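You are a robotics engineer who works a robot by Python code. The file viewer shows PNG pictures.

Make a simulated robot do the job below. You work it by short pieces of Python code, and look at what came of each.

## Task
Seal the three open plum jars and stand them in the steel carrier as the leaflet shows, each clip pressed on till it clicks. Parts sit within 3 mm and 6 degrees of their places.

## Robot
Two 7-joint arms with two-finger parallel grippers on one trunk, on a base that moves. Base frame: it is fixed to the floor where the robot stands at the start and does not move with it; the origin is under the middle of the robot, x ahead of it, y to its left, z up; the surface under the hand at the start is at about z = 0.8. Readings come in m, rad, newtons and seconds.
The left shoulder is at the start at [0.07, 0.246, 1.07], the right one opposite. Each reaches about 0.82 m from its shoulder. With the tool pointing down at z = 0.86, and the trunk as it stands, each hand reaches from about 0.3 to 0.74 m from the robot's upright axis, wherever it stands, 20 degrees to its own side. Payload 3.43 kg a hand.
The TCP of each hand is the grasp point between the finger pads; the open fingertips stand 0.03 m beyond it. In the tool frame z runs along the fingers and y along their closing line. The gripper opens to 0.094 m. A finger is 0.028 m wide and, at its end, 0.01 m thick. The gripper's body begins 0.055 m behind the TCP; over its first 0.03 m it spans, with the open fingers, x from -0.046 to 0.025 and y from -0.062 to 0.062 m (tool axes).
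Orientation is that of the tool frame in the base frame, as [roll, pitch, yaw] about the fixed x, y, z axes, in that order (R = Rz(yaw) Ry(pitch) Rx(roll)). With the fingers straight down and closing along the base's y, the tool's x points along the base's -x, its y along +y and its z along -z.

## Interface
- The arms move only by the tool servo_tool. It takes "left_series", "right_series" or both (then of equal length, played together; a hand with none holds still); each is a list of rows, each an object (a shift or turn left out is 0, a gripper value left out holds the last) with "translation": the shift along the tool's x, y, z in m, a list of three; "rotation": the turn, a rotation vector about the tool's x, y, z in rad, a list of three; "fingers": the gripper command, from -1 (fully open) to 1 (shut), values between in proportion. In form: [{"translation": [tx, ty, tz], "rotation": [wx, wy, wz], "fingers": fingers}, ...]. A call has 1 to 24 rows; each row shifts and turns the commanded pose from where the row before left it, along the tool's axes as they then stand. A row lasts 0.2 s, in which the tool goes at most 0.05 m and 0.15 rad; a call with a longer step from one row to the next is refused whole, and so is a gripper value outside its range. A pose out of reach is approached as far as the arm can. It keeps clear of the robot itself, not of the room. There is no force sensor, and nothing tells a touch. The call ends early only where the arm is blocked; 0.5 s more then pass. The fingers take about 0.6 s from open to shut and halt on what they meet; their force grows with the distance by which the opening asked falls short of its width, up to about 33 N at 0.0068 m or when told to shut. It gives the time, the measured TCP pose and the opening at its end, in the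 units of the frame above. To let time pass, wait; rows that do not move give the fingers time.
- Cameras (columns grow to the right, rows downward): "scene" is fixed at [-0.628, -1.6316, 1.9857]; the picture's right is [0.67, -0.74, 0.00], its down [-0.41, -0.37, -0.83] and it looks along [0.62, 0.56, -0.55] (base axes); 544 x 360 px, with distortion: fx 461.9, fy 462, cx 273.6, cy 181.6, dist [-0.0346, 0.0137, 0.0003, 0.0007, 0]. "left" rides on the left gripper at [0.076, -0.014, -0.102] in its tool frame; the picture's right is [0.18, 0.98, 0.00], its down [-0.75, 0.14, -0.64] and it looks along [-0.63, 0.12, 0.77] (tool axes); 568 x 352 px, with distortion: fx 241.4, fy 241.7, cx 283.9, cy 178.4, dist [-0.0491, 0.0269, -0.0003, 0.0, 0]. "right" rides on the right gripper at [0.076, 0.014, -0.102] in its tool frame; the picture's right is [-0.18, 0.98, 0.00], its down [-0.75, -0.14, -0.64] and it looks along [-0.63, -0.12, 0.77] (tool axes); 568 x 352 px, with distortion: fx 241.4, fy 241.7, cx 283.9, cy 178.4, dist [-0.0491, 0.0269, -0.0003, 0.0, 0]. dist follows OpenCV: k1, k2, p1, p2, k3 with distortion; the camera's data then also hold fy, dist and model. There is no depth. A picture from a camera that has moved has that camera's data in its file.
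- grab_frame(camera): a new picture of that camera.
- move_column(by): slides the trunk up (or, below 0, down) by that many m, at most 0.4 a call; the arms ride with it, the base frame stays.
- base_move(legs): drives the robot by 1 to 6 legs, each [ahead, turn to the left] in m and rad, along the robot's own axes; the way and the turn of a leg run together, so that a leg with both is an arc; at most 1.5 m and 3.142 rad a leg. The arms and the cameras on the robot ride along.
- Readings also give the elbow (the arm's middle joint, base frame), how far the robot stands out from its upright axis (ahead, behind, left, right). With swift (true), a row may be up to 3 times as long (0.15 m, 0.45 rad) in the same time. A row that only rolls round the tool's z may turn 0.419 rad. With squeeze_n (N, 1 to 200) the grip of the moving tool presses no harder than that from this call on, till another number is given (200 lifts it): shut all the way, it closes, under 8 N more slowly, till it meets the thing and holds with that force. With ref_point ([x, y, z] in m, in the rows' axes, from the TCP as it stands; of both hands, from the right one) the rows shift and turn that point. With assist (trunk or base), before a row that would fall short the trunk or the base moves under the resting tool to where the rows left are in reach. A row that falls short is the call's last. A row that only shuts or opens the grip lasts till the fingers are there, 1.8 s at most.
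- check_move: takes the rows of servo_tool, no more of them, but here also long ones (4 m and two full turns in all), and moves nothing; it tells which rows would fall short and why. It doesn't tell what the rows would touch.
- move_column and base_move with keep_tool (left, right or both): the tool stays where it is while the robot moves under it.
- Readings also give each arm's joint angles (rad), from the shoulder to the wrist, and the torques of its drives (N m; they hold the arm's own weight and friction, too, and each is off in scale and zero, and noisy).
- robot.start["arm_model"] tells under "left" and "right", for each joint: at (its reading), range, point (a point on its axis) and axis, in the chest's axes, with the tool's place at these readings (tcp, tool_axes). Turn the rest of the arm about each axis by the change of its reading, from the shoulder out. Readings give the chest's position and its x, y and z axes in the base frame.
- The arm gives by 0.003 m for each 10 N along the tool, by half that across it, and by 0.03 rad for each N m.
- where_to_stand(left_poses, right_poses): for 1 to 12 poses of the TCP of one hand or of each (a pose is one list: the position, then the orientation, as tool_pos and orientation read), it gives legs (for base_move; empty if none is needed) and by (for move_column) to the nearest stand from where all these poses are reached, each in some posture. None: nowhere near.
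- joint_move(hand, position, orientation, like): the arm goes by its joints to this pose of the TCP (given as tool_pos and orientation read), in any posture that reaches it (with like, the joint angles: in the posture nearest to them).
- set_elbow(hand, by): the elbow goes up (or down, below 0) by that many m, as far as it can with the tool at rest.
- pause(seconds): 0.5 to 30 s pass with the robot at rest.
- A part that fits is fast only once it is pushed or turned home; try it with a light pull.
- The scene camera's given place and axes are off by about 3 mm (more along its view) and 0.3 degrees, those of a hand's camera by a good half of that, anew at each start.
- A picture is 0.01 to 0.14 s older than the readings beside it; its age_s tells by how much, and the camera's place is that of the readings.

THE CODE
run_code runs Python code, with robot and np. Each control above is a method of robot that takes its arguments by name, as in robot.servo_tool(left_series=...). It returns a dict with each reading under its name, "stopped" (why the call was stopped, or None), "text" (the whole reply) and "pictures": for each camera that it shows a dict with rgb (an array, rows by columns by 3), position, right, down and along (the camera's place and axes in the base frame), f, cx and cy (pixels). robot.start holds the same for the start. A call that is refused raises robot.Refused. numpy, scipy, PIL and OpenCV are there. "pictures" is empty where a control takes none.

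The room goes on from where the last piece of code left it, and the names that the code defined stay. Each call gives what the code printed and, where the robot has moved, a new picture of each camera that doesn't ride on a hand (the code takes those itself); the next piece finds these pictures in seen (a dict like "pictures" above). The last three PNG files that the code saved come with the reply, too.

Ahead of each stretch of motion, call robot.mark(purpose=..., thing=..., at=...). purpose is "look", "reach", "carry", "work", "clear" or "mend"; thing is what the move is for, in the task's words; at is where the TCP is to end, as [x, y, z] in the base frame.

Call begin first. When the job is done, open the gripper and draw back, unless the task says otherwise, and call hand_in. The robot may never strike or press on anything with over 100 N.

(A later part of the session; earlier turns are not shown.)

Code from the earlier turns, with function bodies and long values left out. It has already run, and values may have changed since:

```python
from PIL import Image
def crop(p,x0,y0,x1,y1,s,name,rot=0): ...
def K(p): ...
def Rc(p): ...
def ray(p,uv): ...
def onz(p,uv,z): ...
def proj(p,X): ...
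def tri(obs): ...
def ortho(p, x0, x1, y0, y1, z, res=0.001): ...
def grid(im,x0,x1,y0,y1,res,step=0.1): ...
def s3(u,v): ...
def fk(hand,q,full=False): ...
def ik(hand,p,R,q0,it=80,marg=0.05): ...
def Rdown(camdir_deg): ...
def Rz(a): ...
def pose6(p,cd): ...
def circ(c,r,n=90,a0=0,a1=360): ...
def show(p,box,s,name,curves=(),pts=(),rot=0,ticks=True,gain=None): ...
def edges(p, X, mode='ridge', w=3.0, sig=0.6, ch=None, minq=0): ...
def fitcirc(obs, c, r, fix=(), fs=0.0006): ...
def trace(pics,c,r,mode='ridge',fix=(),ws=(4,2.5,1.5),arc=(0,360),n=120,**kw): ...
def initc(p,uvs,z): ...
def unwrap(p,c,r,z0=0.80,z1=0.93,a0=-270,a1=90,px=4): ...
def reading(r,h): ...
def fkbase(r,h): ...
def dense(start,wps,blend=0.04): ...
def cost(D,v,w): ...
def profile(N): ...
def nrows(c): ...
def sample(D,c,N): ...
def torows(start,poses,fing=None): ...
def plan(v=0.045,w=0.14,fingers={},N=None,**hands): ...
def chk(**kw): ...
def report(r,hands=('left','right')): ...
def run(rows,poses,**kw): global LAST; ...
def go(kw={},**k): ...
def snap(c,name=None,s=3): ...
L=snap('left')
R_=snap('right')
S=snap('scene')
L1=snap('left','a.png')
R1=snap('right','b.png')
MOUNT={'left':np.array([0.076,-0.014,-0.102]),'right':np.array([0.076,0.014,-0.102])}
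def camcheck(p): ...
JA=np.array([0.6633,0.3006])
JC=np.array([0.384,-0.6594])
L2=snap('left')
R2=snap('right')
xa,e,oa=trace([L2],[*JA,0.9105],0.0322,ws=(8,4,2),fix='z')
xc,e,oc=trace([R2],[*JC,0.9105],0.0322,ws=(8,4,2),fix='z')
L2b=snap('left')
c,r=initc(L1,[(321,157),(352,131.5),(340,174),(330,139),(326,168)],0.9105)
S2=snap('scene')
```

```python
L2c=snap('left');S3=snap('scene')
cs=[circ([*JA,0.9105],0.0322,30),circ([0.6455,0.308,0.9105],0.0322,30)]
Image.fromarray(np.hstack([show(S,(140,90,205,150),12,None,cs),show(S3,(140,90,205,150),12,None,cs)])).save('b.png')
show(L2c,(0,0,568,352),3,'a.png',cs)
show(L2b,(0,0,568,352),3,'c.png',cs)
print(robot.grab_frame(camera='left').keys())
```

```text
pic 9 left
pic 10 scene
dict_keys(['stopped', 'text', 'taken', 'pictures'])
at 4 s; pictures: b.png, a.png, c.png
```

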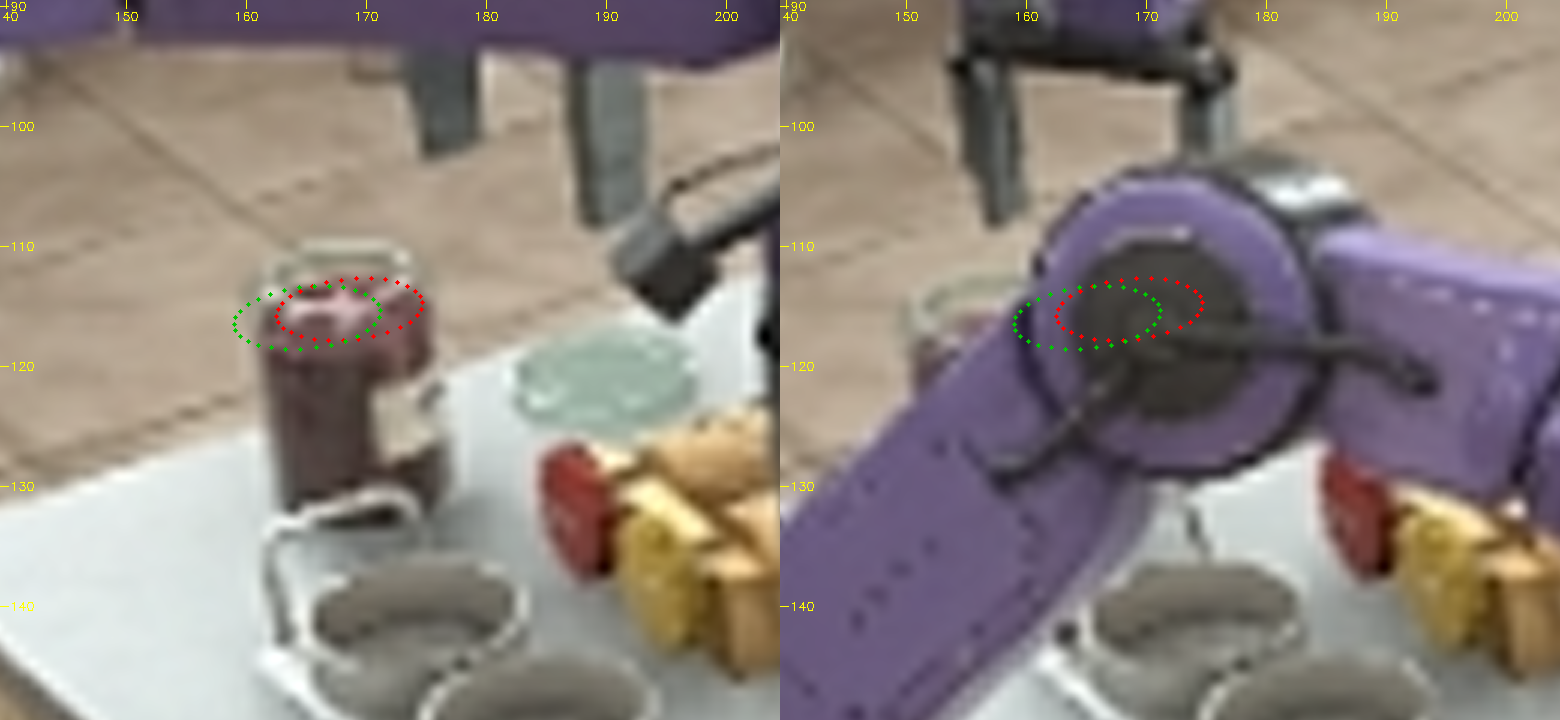

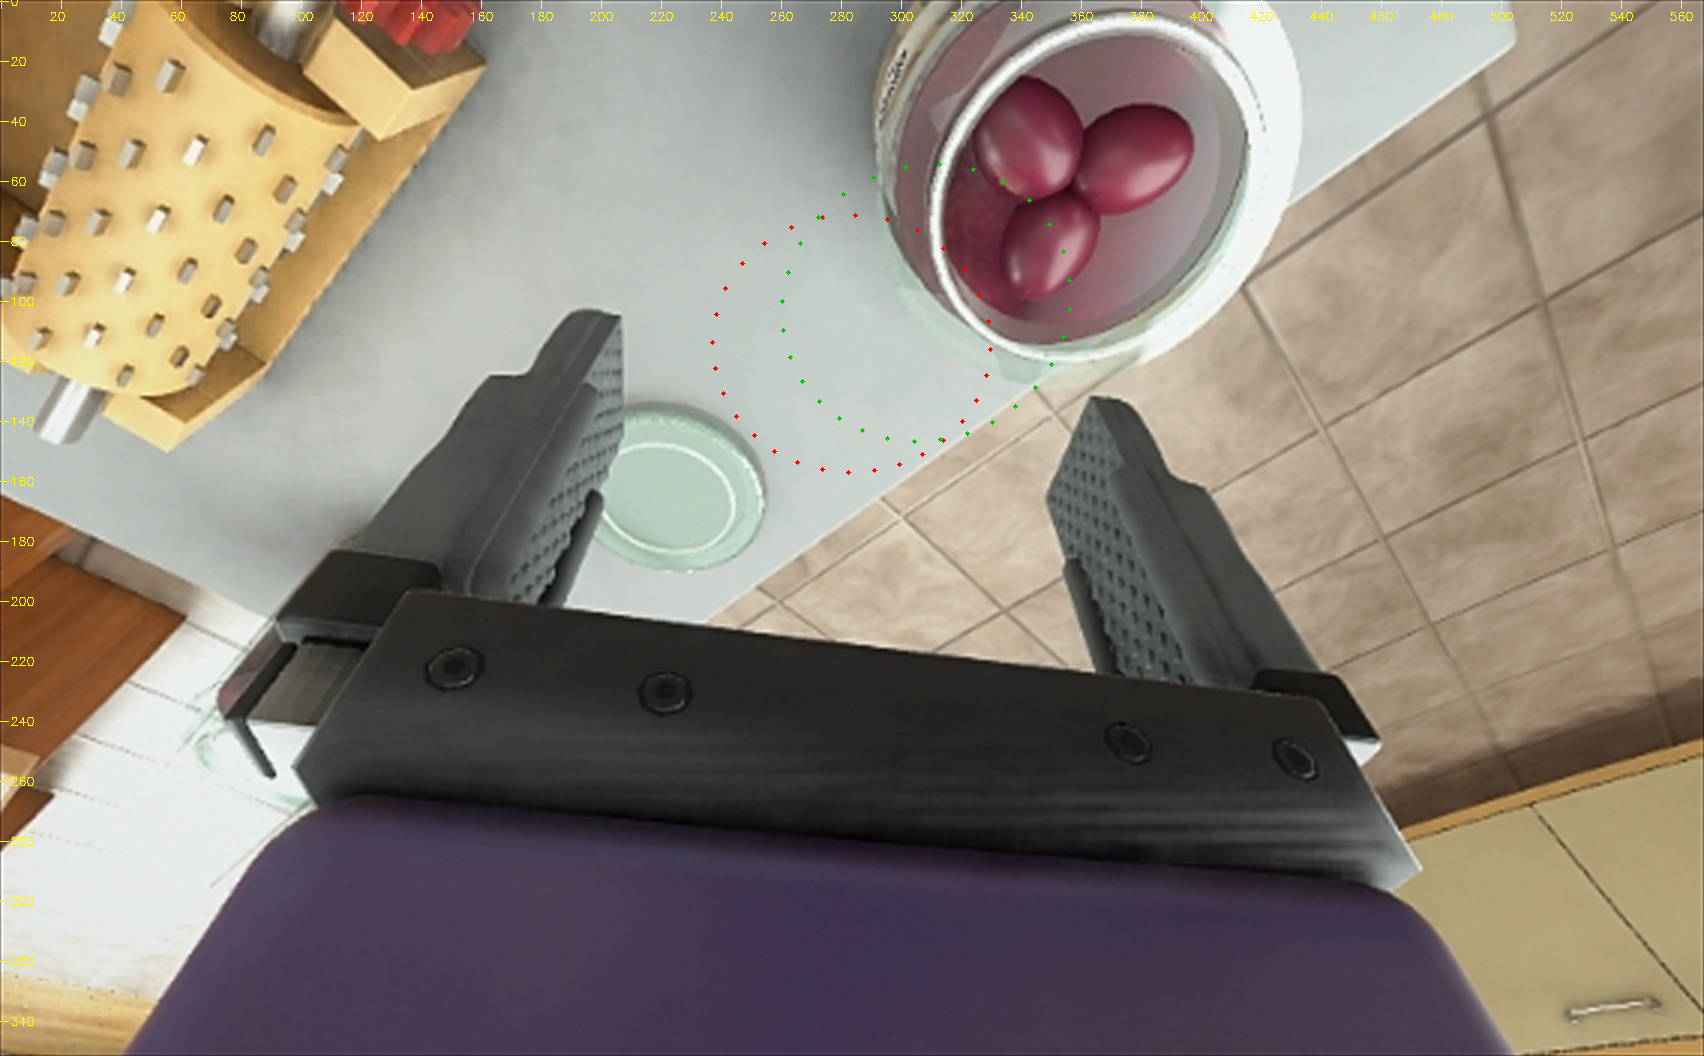

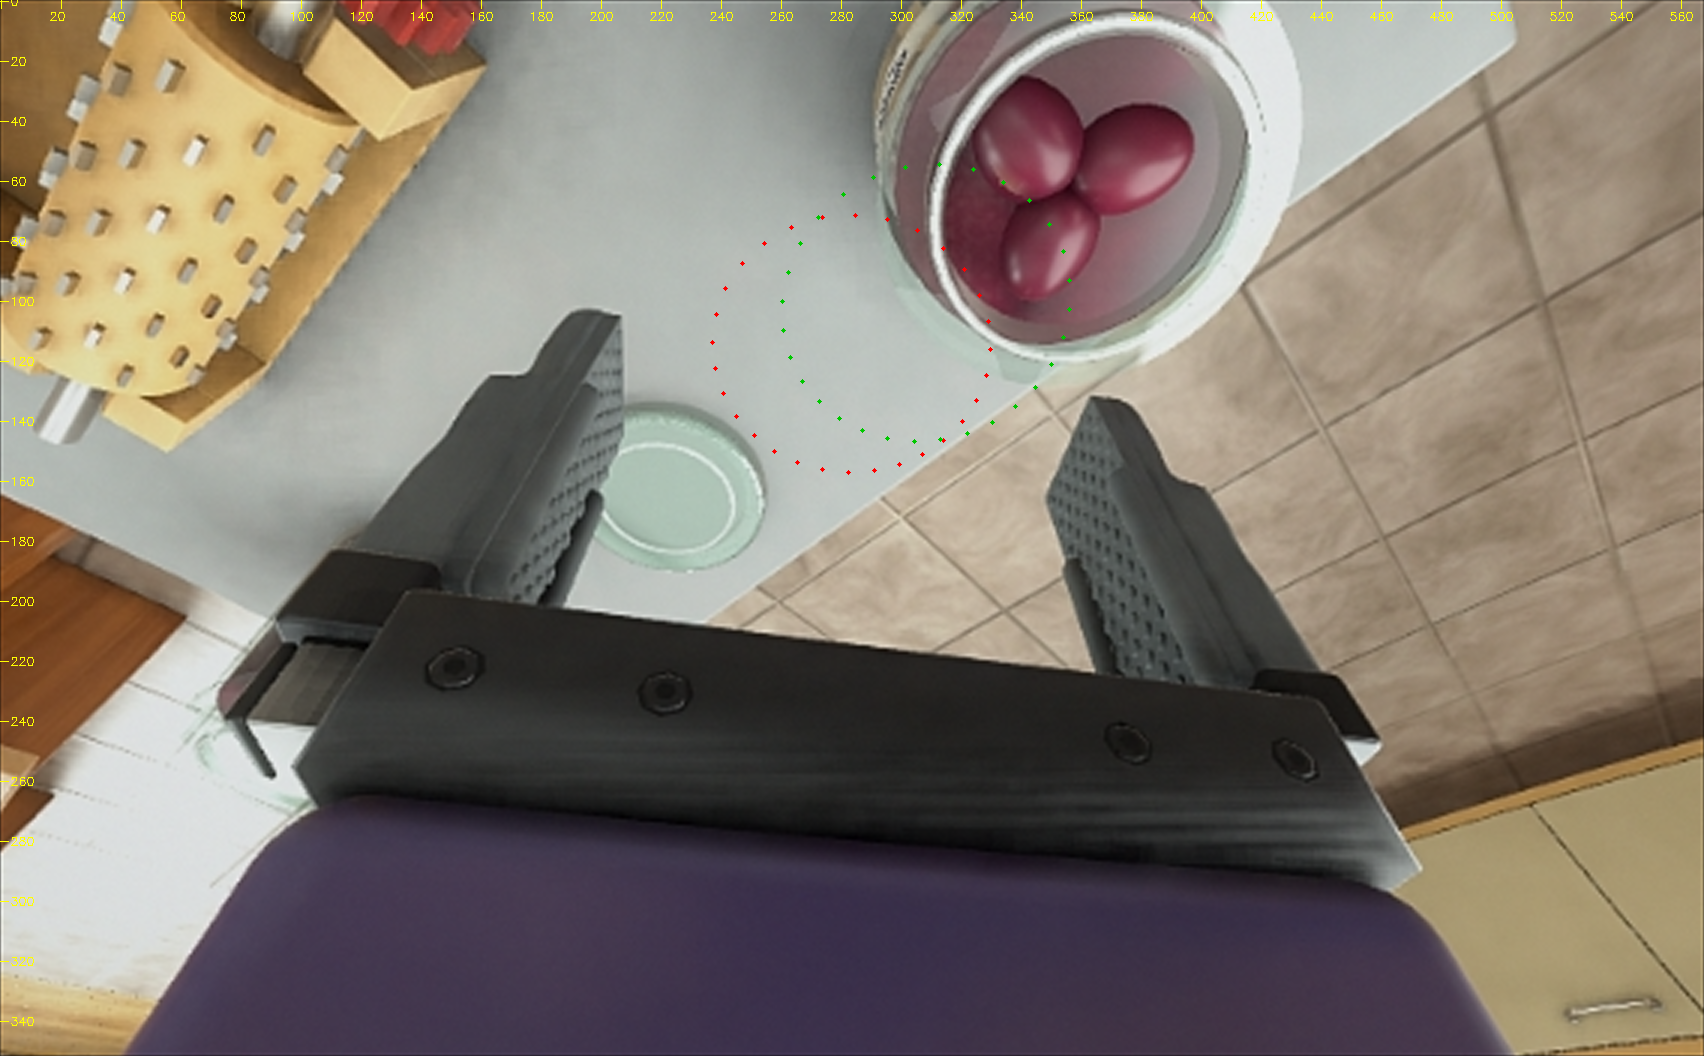

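```python
camcheck(L2c)
c,r=initc(L2c,[(312,75),(372,6),(360,117),(330,30),(335,115)],0.9105)
xa,e,oa=trace([L2c],c,r,ws=(3,2),fix='z');print(xa,e)
R2c=snap('right');camcheck(R2c)
xc,e,oc=trace([R2c],[*JC,0.9105],0.0322,ws=(4,2),fix='z');print(xc,e)
show(L2c,(270,0,450,140),9,'a.png',[circ(xa[:3],xa[3]),circ([*xa[:2],0.90],0.0425),circ([*xa[:2],0.80],0.041)])
Image.fromarray(unwrap(L2c,xa[:2],0.0415)).save('b.png')
Image.fromarray(unwrap(L,JA,0.0415)).save('c.png')
```

```text
9 cmd [  75.2  -13.4 -101.2] [-0.6313  0.1168  0.7667] [0.1829 0.9832 0.0008]
9 read [  73.9  -14.5 -102.3] [-0.6313  0.1192  0.7664] [ 0.1835  0.9831 -0.0017]
9 fk [  73.5  -15.1 -102. ] [-0.6313  0.1183  0.7665] [0.185  0.9828 0.0007]
[0.6074 0.3198 0.9105 0.032 ] 0.00020645894616459423
pic 11 right
11 cmd [  75.2   14.3 -100.2] [-0.6297 -0.1206  0.7675] [-0.185   0.9827  0.0027]
11 read [  76.4   15.5 -101.6] [-0.6302 -0.1214  0.7669] [-0.1869  0.9824  0.0019]
11 fk [  74.8   14.5 -101.1] [-0.632  -0.119   0.7659] [-0.1862  0.9825 -0.001 ]
[ 0.3847 -0.6603  0.9105  0.0321] 0.00010016503325681325
at 4 s; pictures: a.png, b.png, c.png
```

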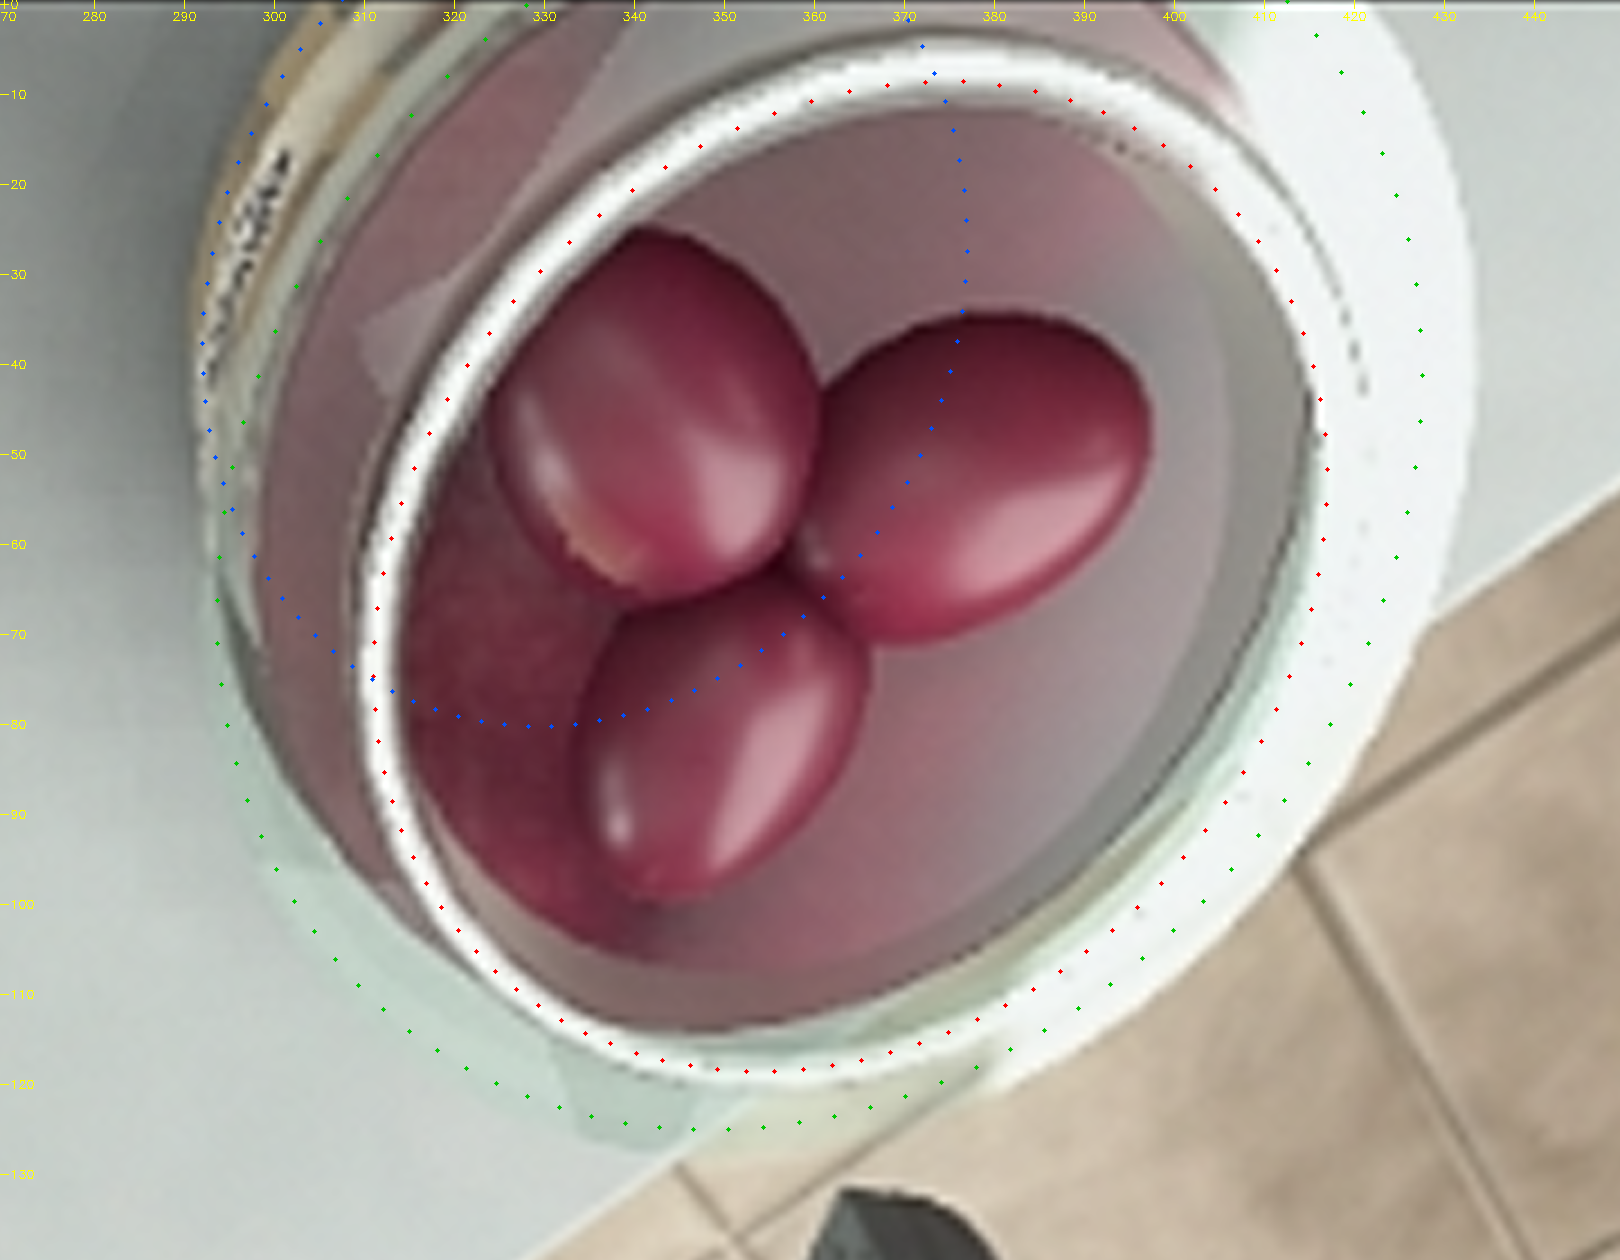

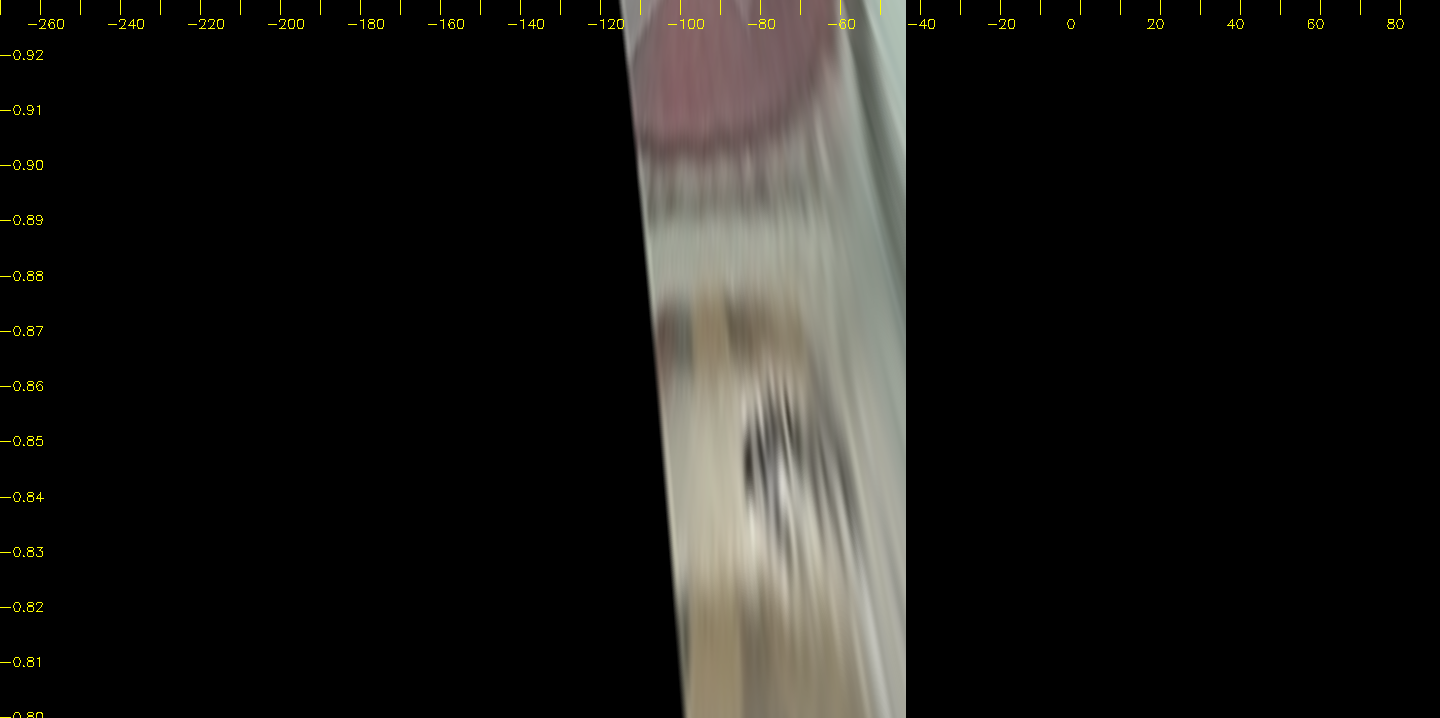

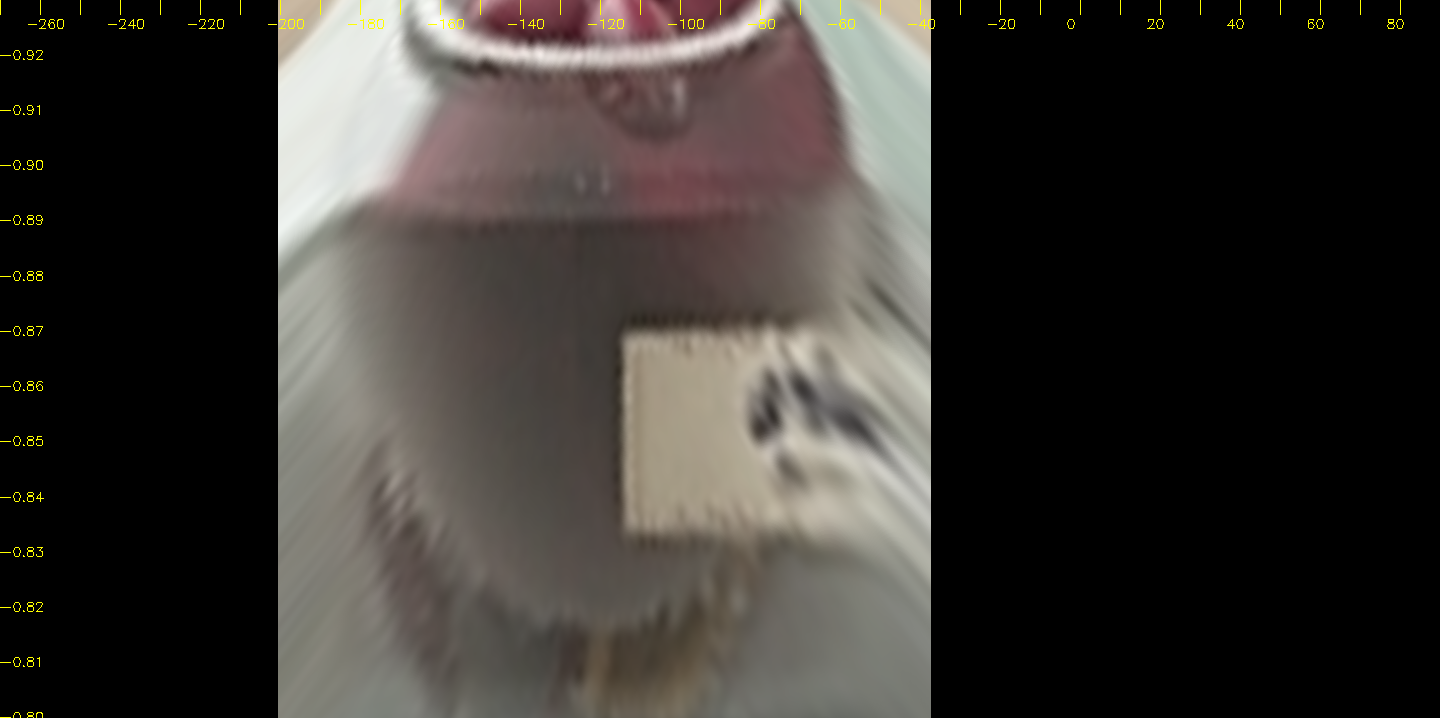

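```python
JA=np.array([0.6074,0.3200]);JC=np.array([0.3845,-0.6600])
for z in [0.895,0.90,0.905]:
    print(z,'C',initc(R2c,[(224.5,108),(229,135),(250,156),(285,164.7),(320,155),(341,130),(344.3,108),(232,75)],z),
     'A',initc(L2c,[(433.5,38),(428,70),(410,100),(381,121),(345,128),(318,120),(299,96),(430,10)],z))
show(R2c,(200,20,370,180),9,'a.png',[circ([*JC,0.9105],0.032),circ([*JC,0.903],0.0425),circ([*JC,0.80],0.041)],gain=(60,200))
def tooloverlay(p,X):
    # X in tool coordinates, through the nominal mount
    h=p['cam'];sg=1 if h=='left' else -1
    q=dict(p);q['position']=MOUNT[h];Rm=p['read'][1]
    q['along']=np.array([-0.6315,0.1185*sg,0.7663]);q['right']=np.array([0.1844*sg,0.9828,0]);q['down']=np.cross(q['along'],q['right'])
    return q
for p,n in [(L2c,'b.png'),(R2c,'c.png')]:
    q=tooloverlay(p,None)
    cs=[np.array([[x,s*0.047,0.03] for x in np.linspace(-0.014,0.014,15)]) for s in (-1,1)]
    cs+=[np.array([[x,s*0.047,z] for z in np.linspace(-0.05,0.03,17) for x in (-0.014,0.014)]) for s in (-1,1)]
    Image.fromarray(np.hstack([show(q,(140,90,230,210),9,None,cs,gain=(0,180)),show(q,(335,90,425,210),9,None,cs,gain=(0,180))])).save(n)
```

```text
0.895 C (array([ 0.3882, -0.6614,  0.895 ]), np.float64(0.046054737987138356)) A (array([0.6067, 0.3233, 0.895 ]), np.float64(0.046396181245630476))
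0.9 C (array([ 0.386 , -0.6605,  0.9   ]), np.float64(0.04470177858680612)) A (array([0.6066, 0.3213, 0.9   ]), np.float64(0.04504115258775215))
0.905 C (array([ 0.3838, -0.6597,  0.905 ]), np.float64(0.043348819186479315)) A (array([0.6065, 0.3193, 0.905 ]), np.float64(0.04368612392988437))
at 4 s; pictures: a.png, b.png, c.png
```

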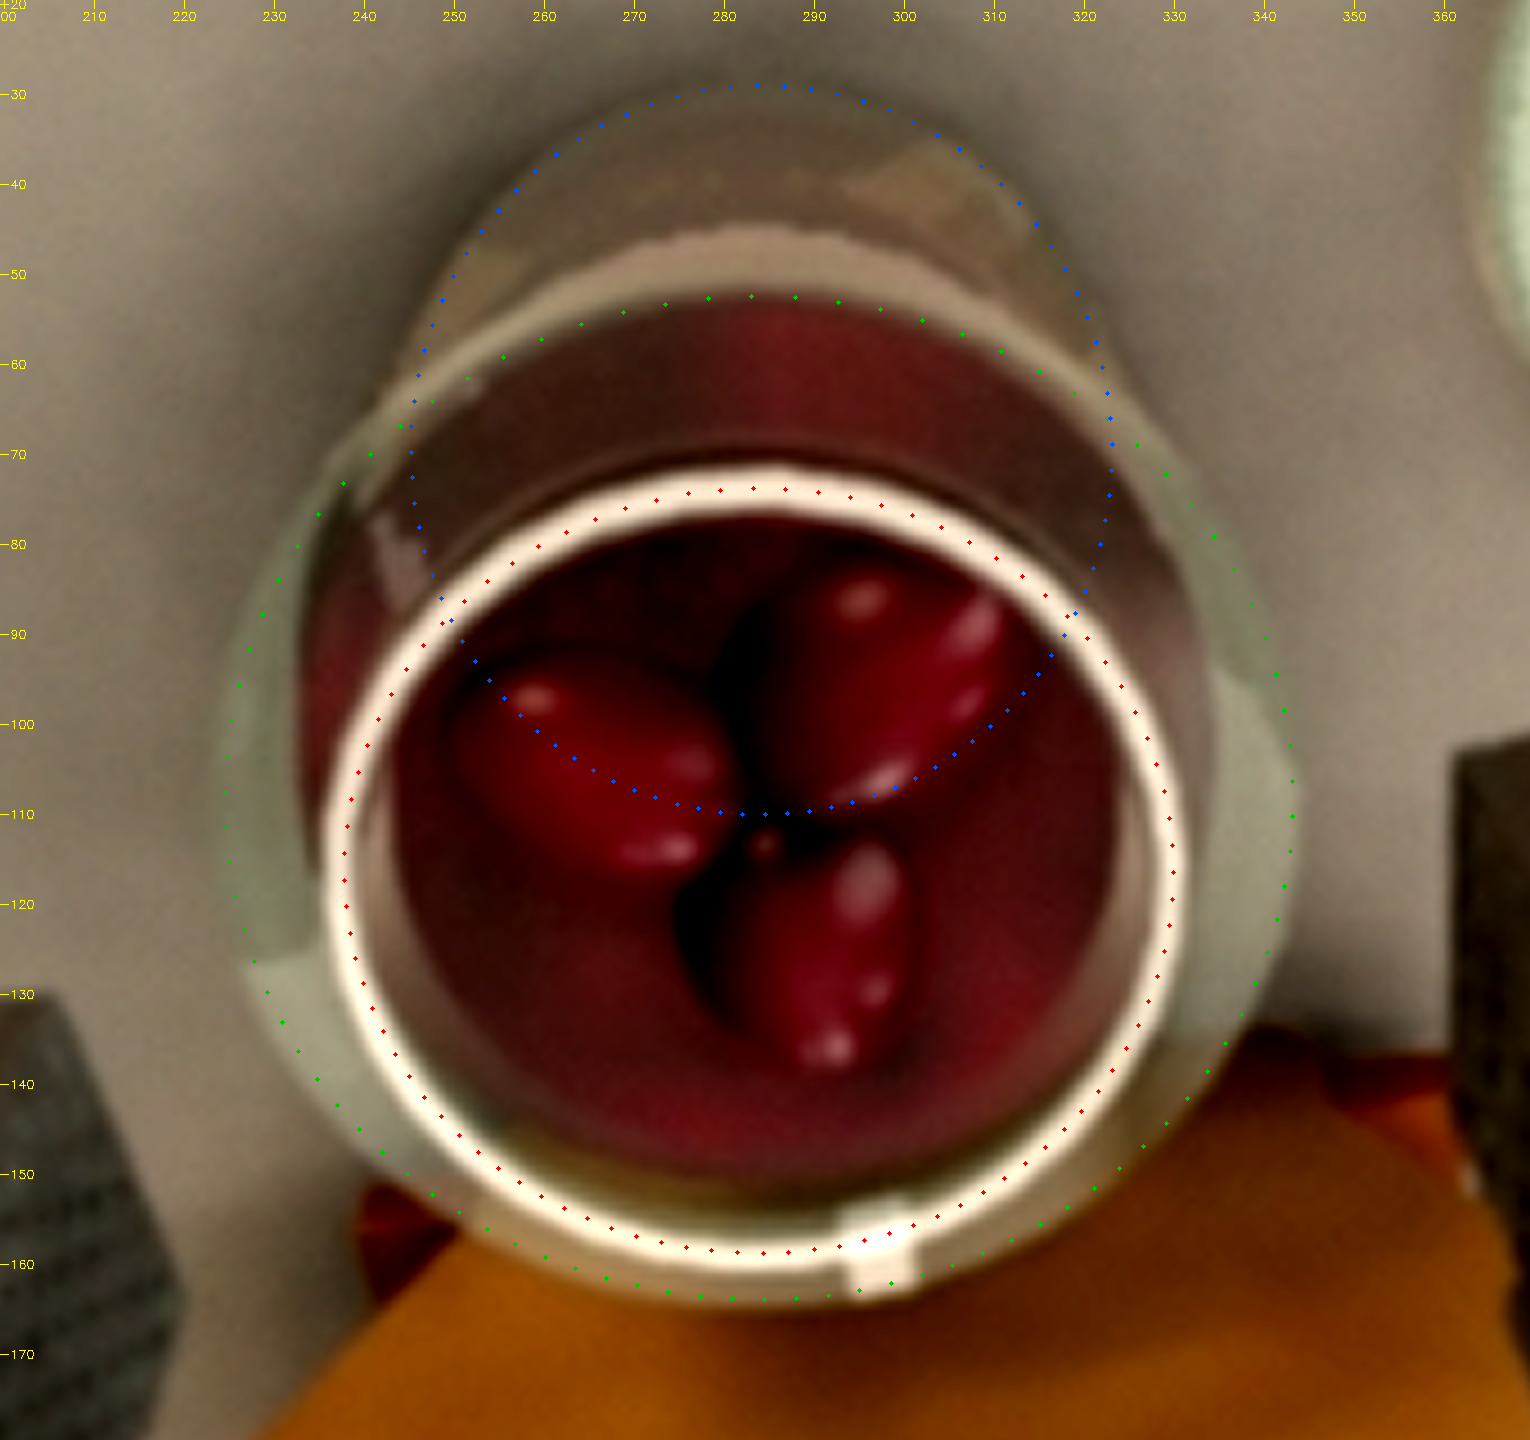

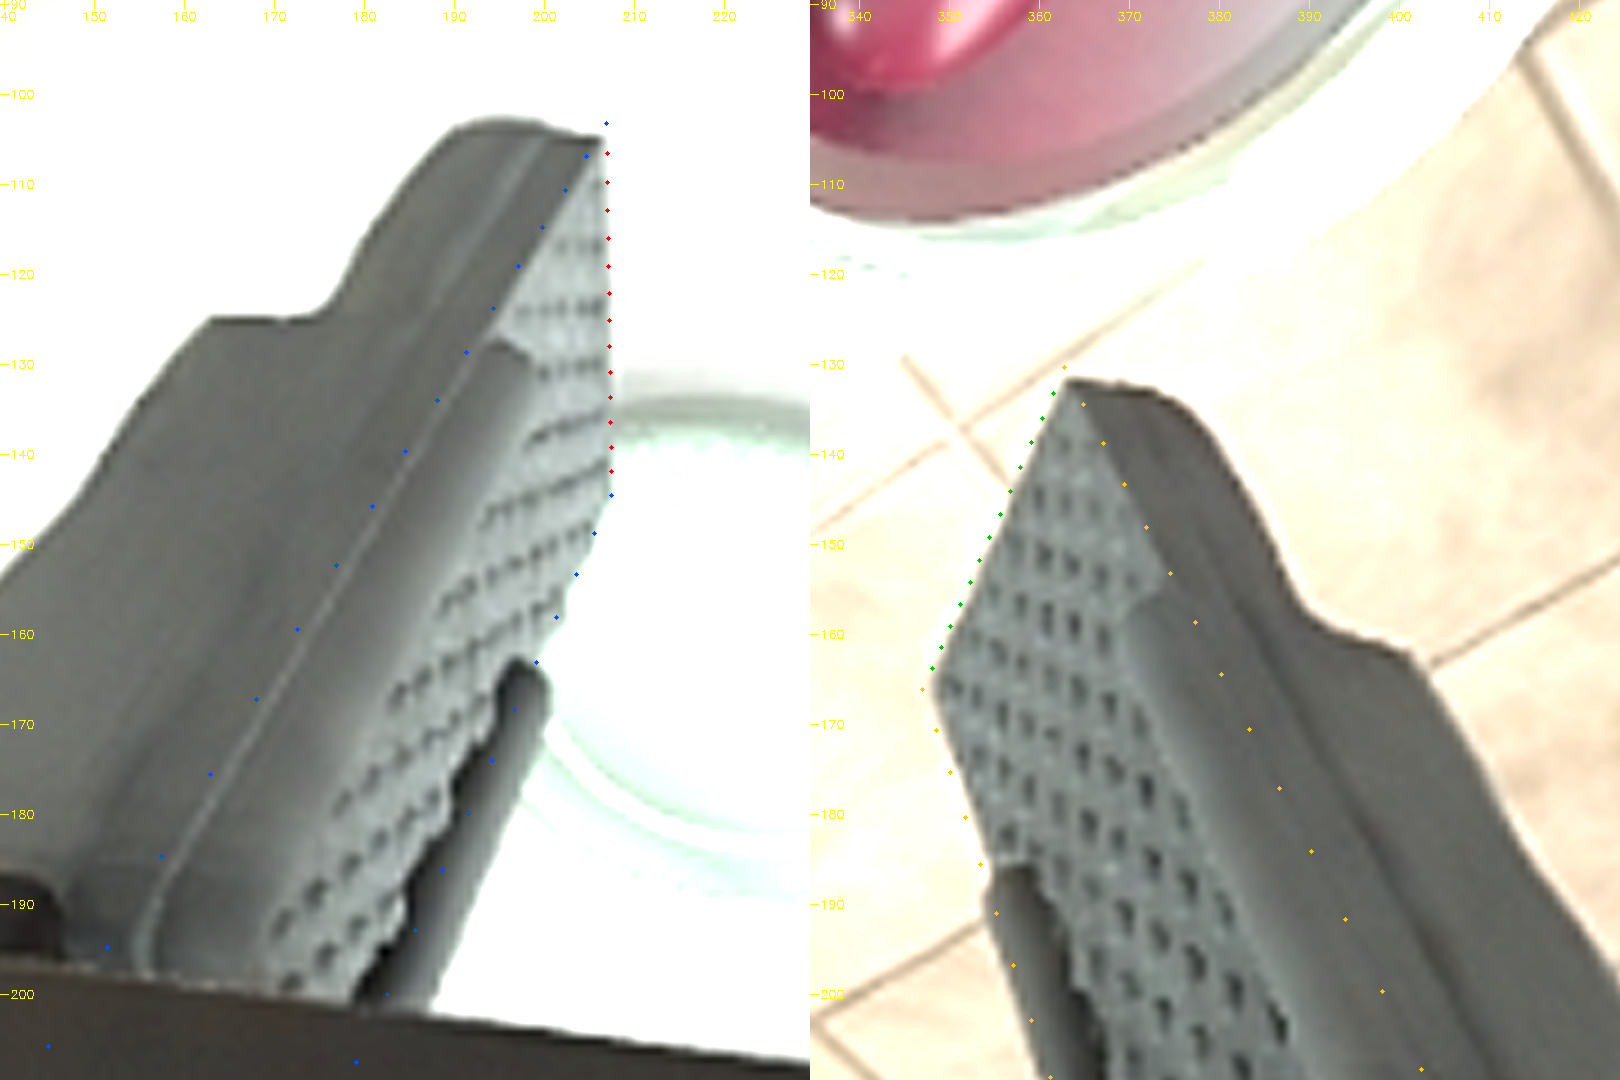

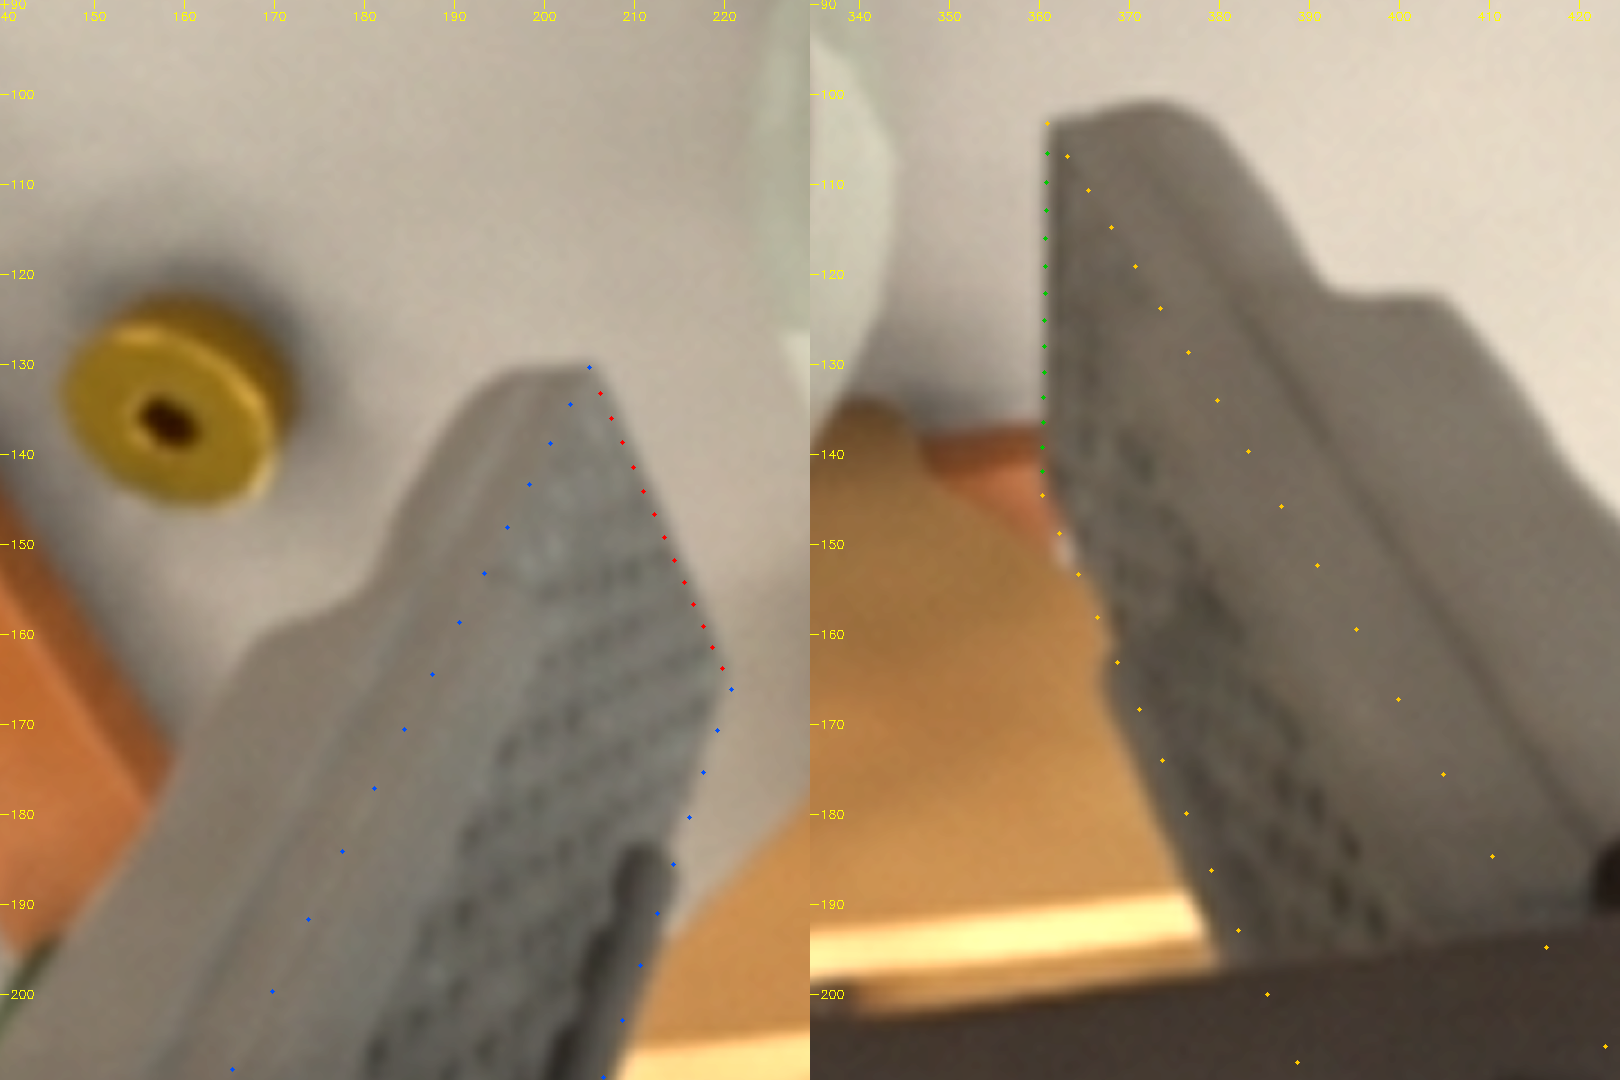

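```python
def cmdcam(p):
    # camera placed by the commanded tool position, with the given axes
    q=dict(p);h=p['cam'];Rcam=Rc(p);sg=1 if h=='left' else -1
    t=tooloverlay(p,None);Rt=Rcam@Rc(t).T
    q['position']=p['cmd'][0]+Rt@MOUNT[h];return q
print(trace([cmdcam(R2c)],[*JC,0.9105],0.0322,ws=(4,2),fix='z')[:2])
print(trace([cmdcam(L2c)],[*JA,0.9105],0.0322,ws=(4,2),fix='z')[:2])
JC=np.array([0.3842,-0.6597]);JA=np.array([0.607,0.3198])
robot.mark(purpose='reach',thing='plum jars',at=[*JA,0.897])
r=go(left=[([*JA,0.958],Rdown(207))],right=[([*JC,0.897],Rdown(170))],v=0.02)
L3=snap('left');R3=snap('right')
for p in (L3,cmdcam(L3)):print(trace([p],[*JA,0.9105],0.0322,ws=(4,2),fix='z')[:2])
for p in (R3,cmdcam(R3)):print(trace([p],[*JC,0.9105],0.0322,ws=(6,3),fix='z',arc=(80,260))[:2])
show(L3,(0,0,568,352),3,'a.png',[circ([*JA,0.9105],0.032),circ([*JA,0.903],0.0437)])
show(R3,(0,0,568,352),3,'b.png',[circ([*JC,0.9105],0.032),circ([*JC,0.903],0.0437)])
```

```text
(array([ 0.385 , -0.6606,  0.9105,  0.0325]), np.float64(8.586234050105002e-05))
(array([0.6069, 0.3194, 0.9105, 0.0322]), np.float64(0.00021166074795648387))
left t 5.5 pos [0.6068 0.3201 0.9578] err mm [-0.2  0.3 -0.2] fk [-0.8 -0.1  1.1] rot [ 0.001 -0.003 -0.002] open 0.094 q [2.374, 0.234, 0.086, 1.213, 0.143, -1.377, 0.857]
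right t 5.5 pos [ 0.3842 -0.6615  0.8962] err mm [ 0.  -1.8 -0.8] fk [-0.9  0.1  0. ] rot [-0.     0.001  0.001] open 0.0942 q [2.381, 0.436, -0.909, 1.379, 0.756, -1.19, -0.668]
pic 12 left
pic 13 right
(array([0.6073, 0.3195, 0.9105, 0.031 ]), np.float64(0.0005097711577522063))
(array([0.6075, 0.3199, 0.9105, 0.0311]), np.float64(0.0005145086065966101))
(array([ 0.3842, -0.6607,  0.9105,  0.032 ]), np.float64(7.51329983420708e-05))
(array([ 0.3865, -0.6609,  0.9105,  0.0329]), np.float64(6.696716745543257e-05))
at 5 s; pictures: scene, a.png, b.png
```

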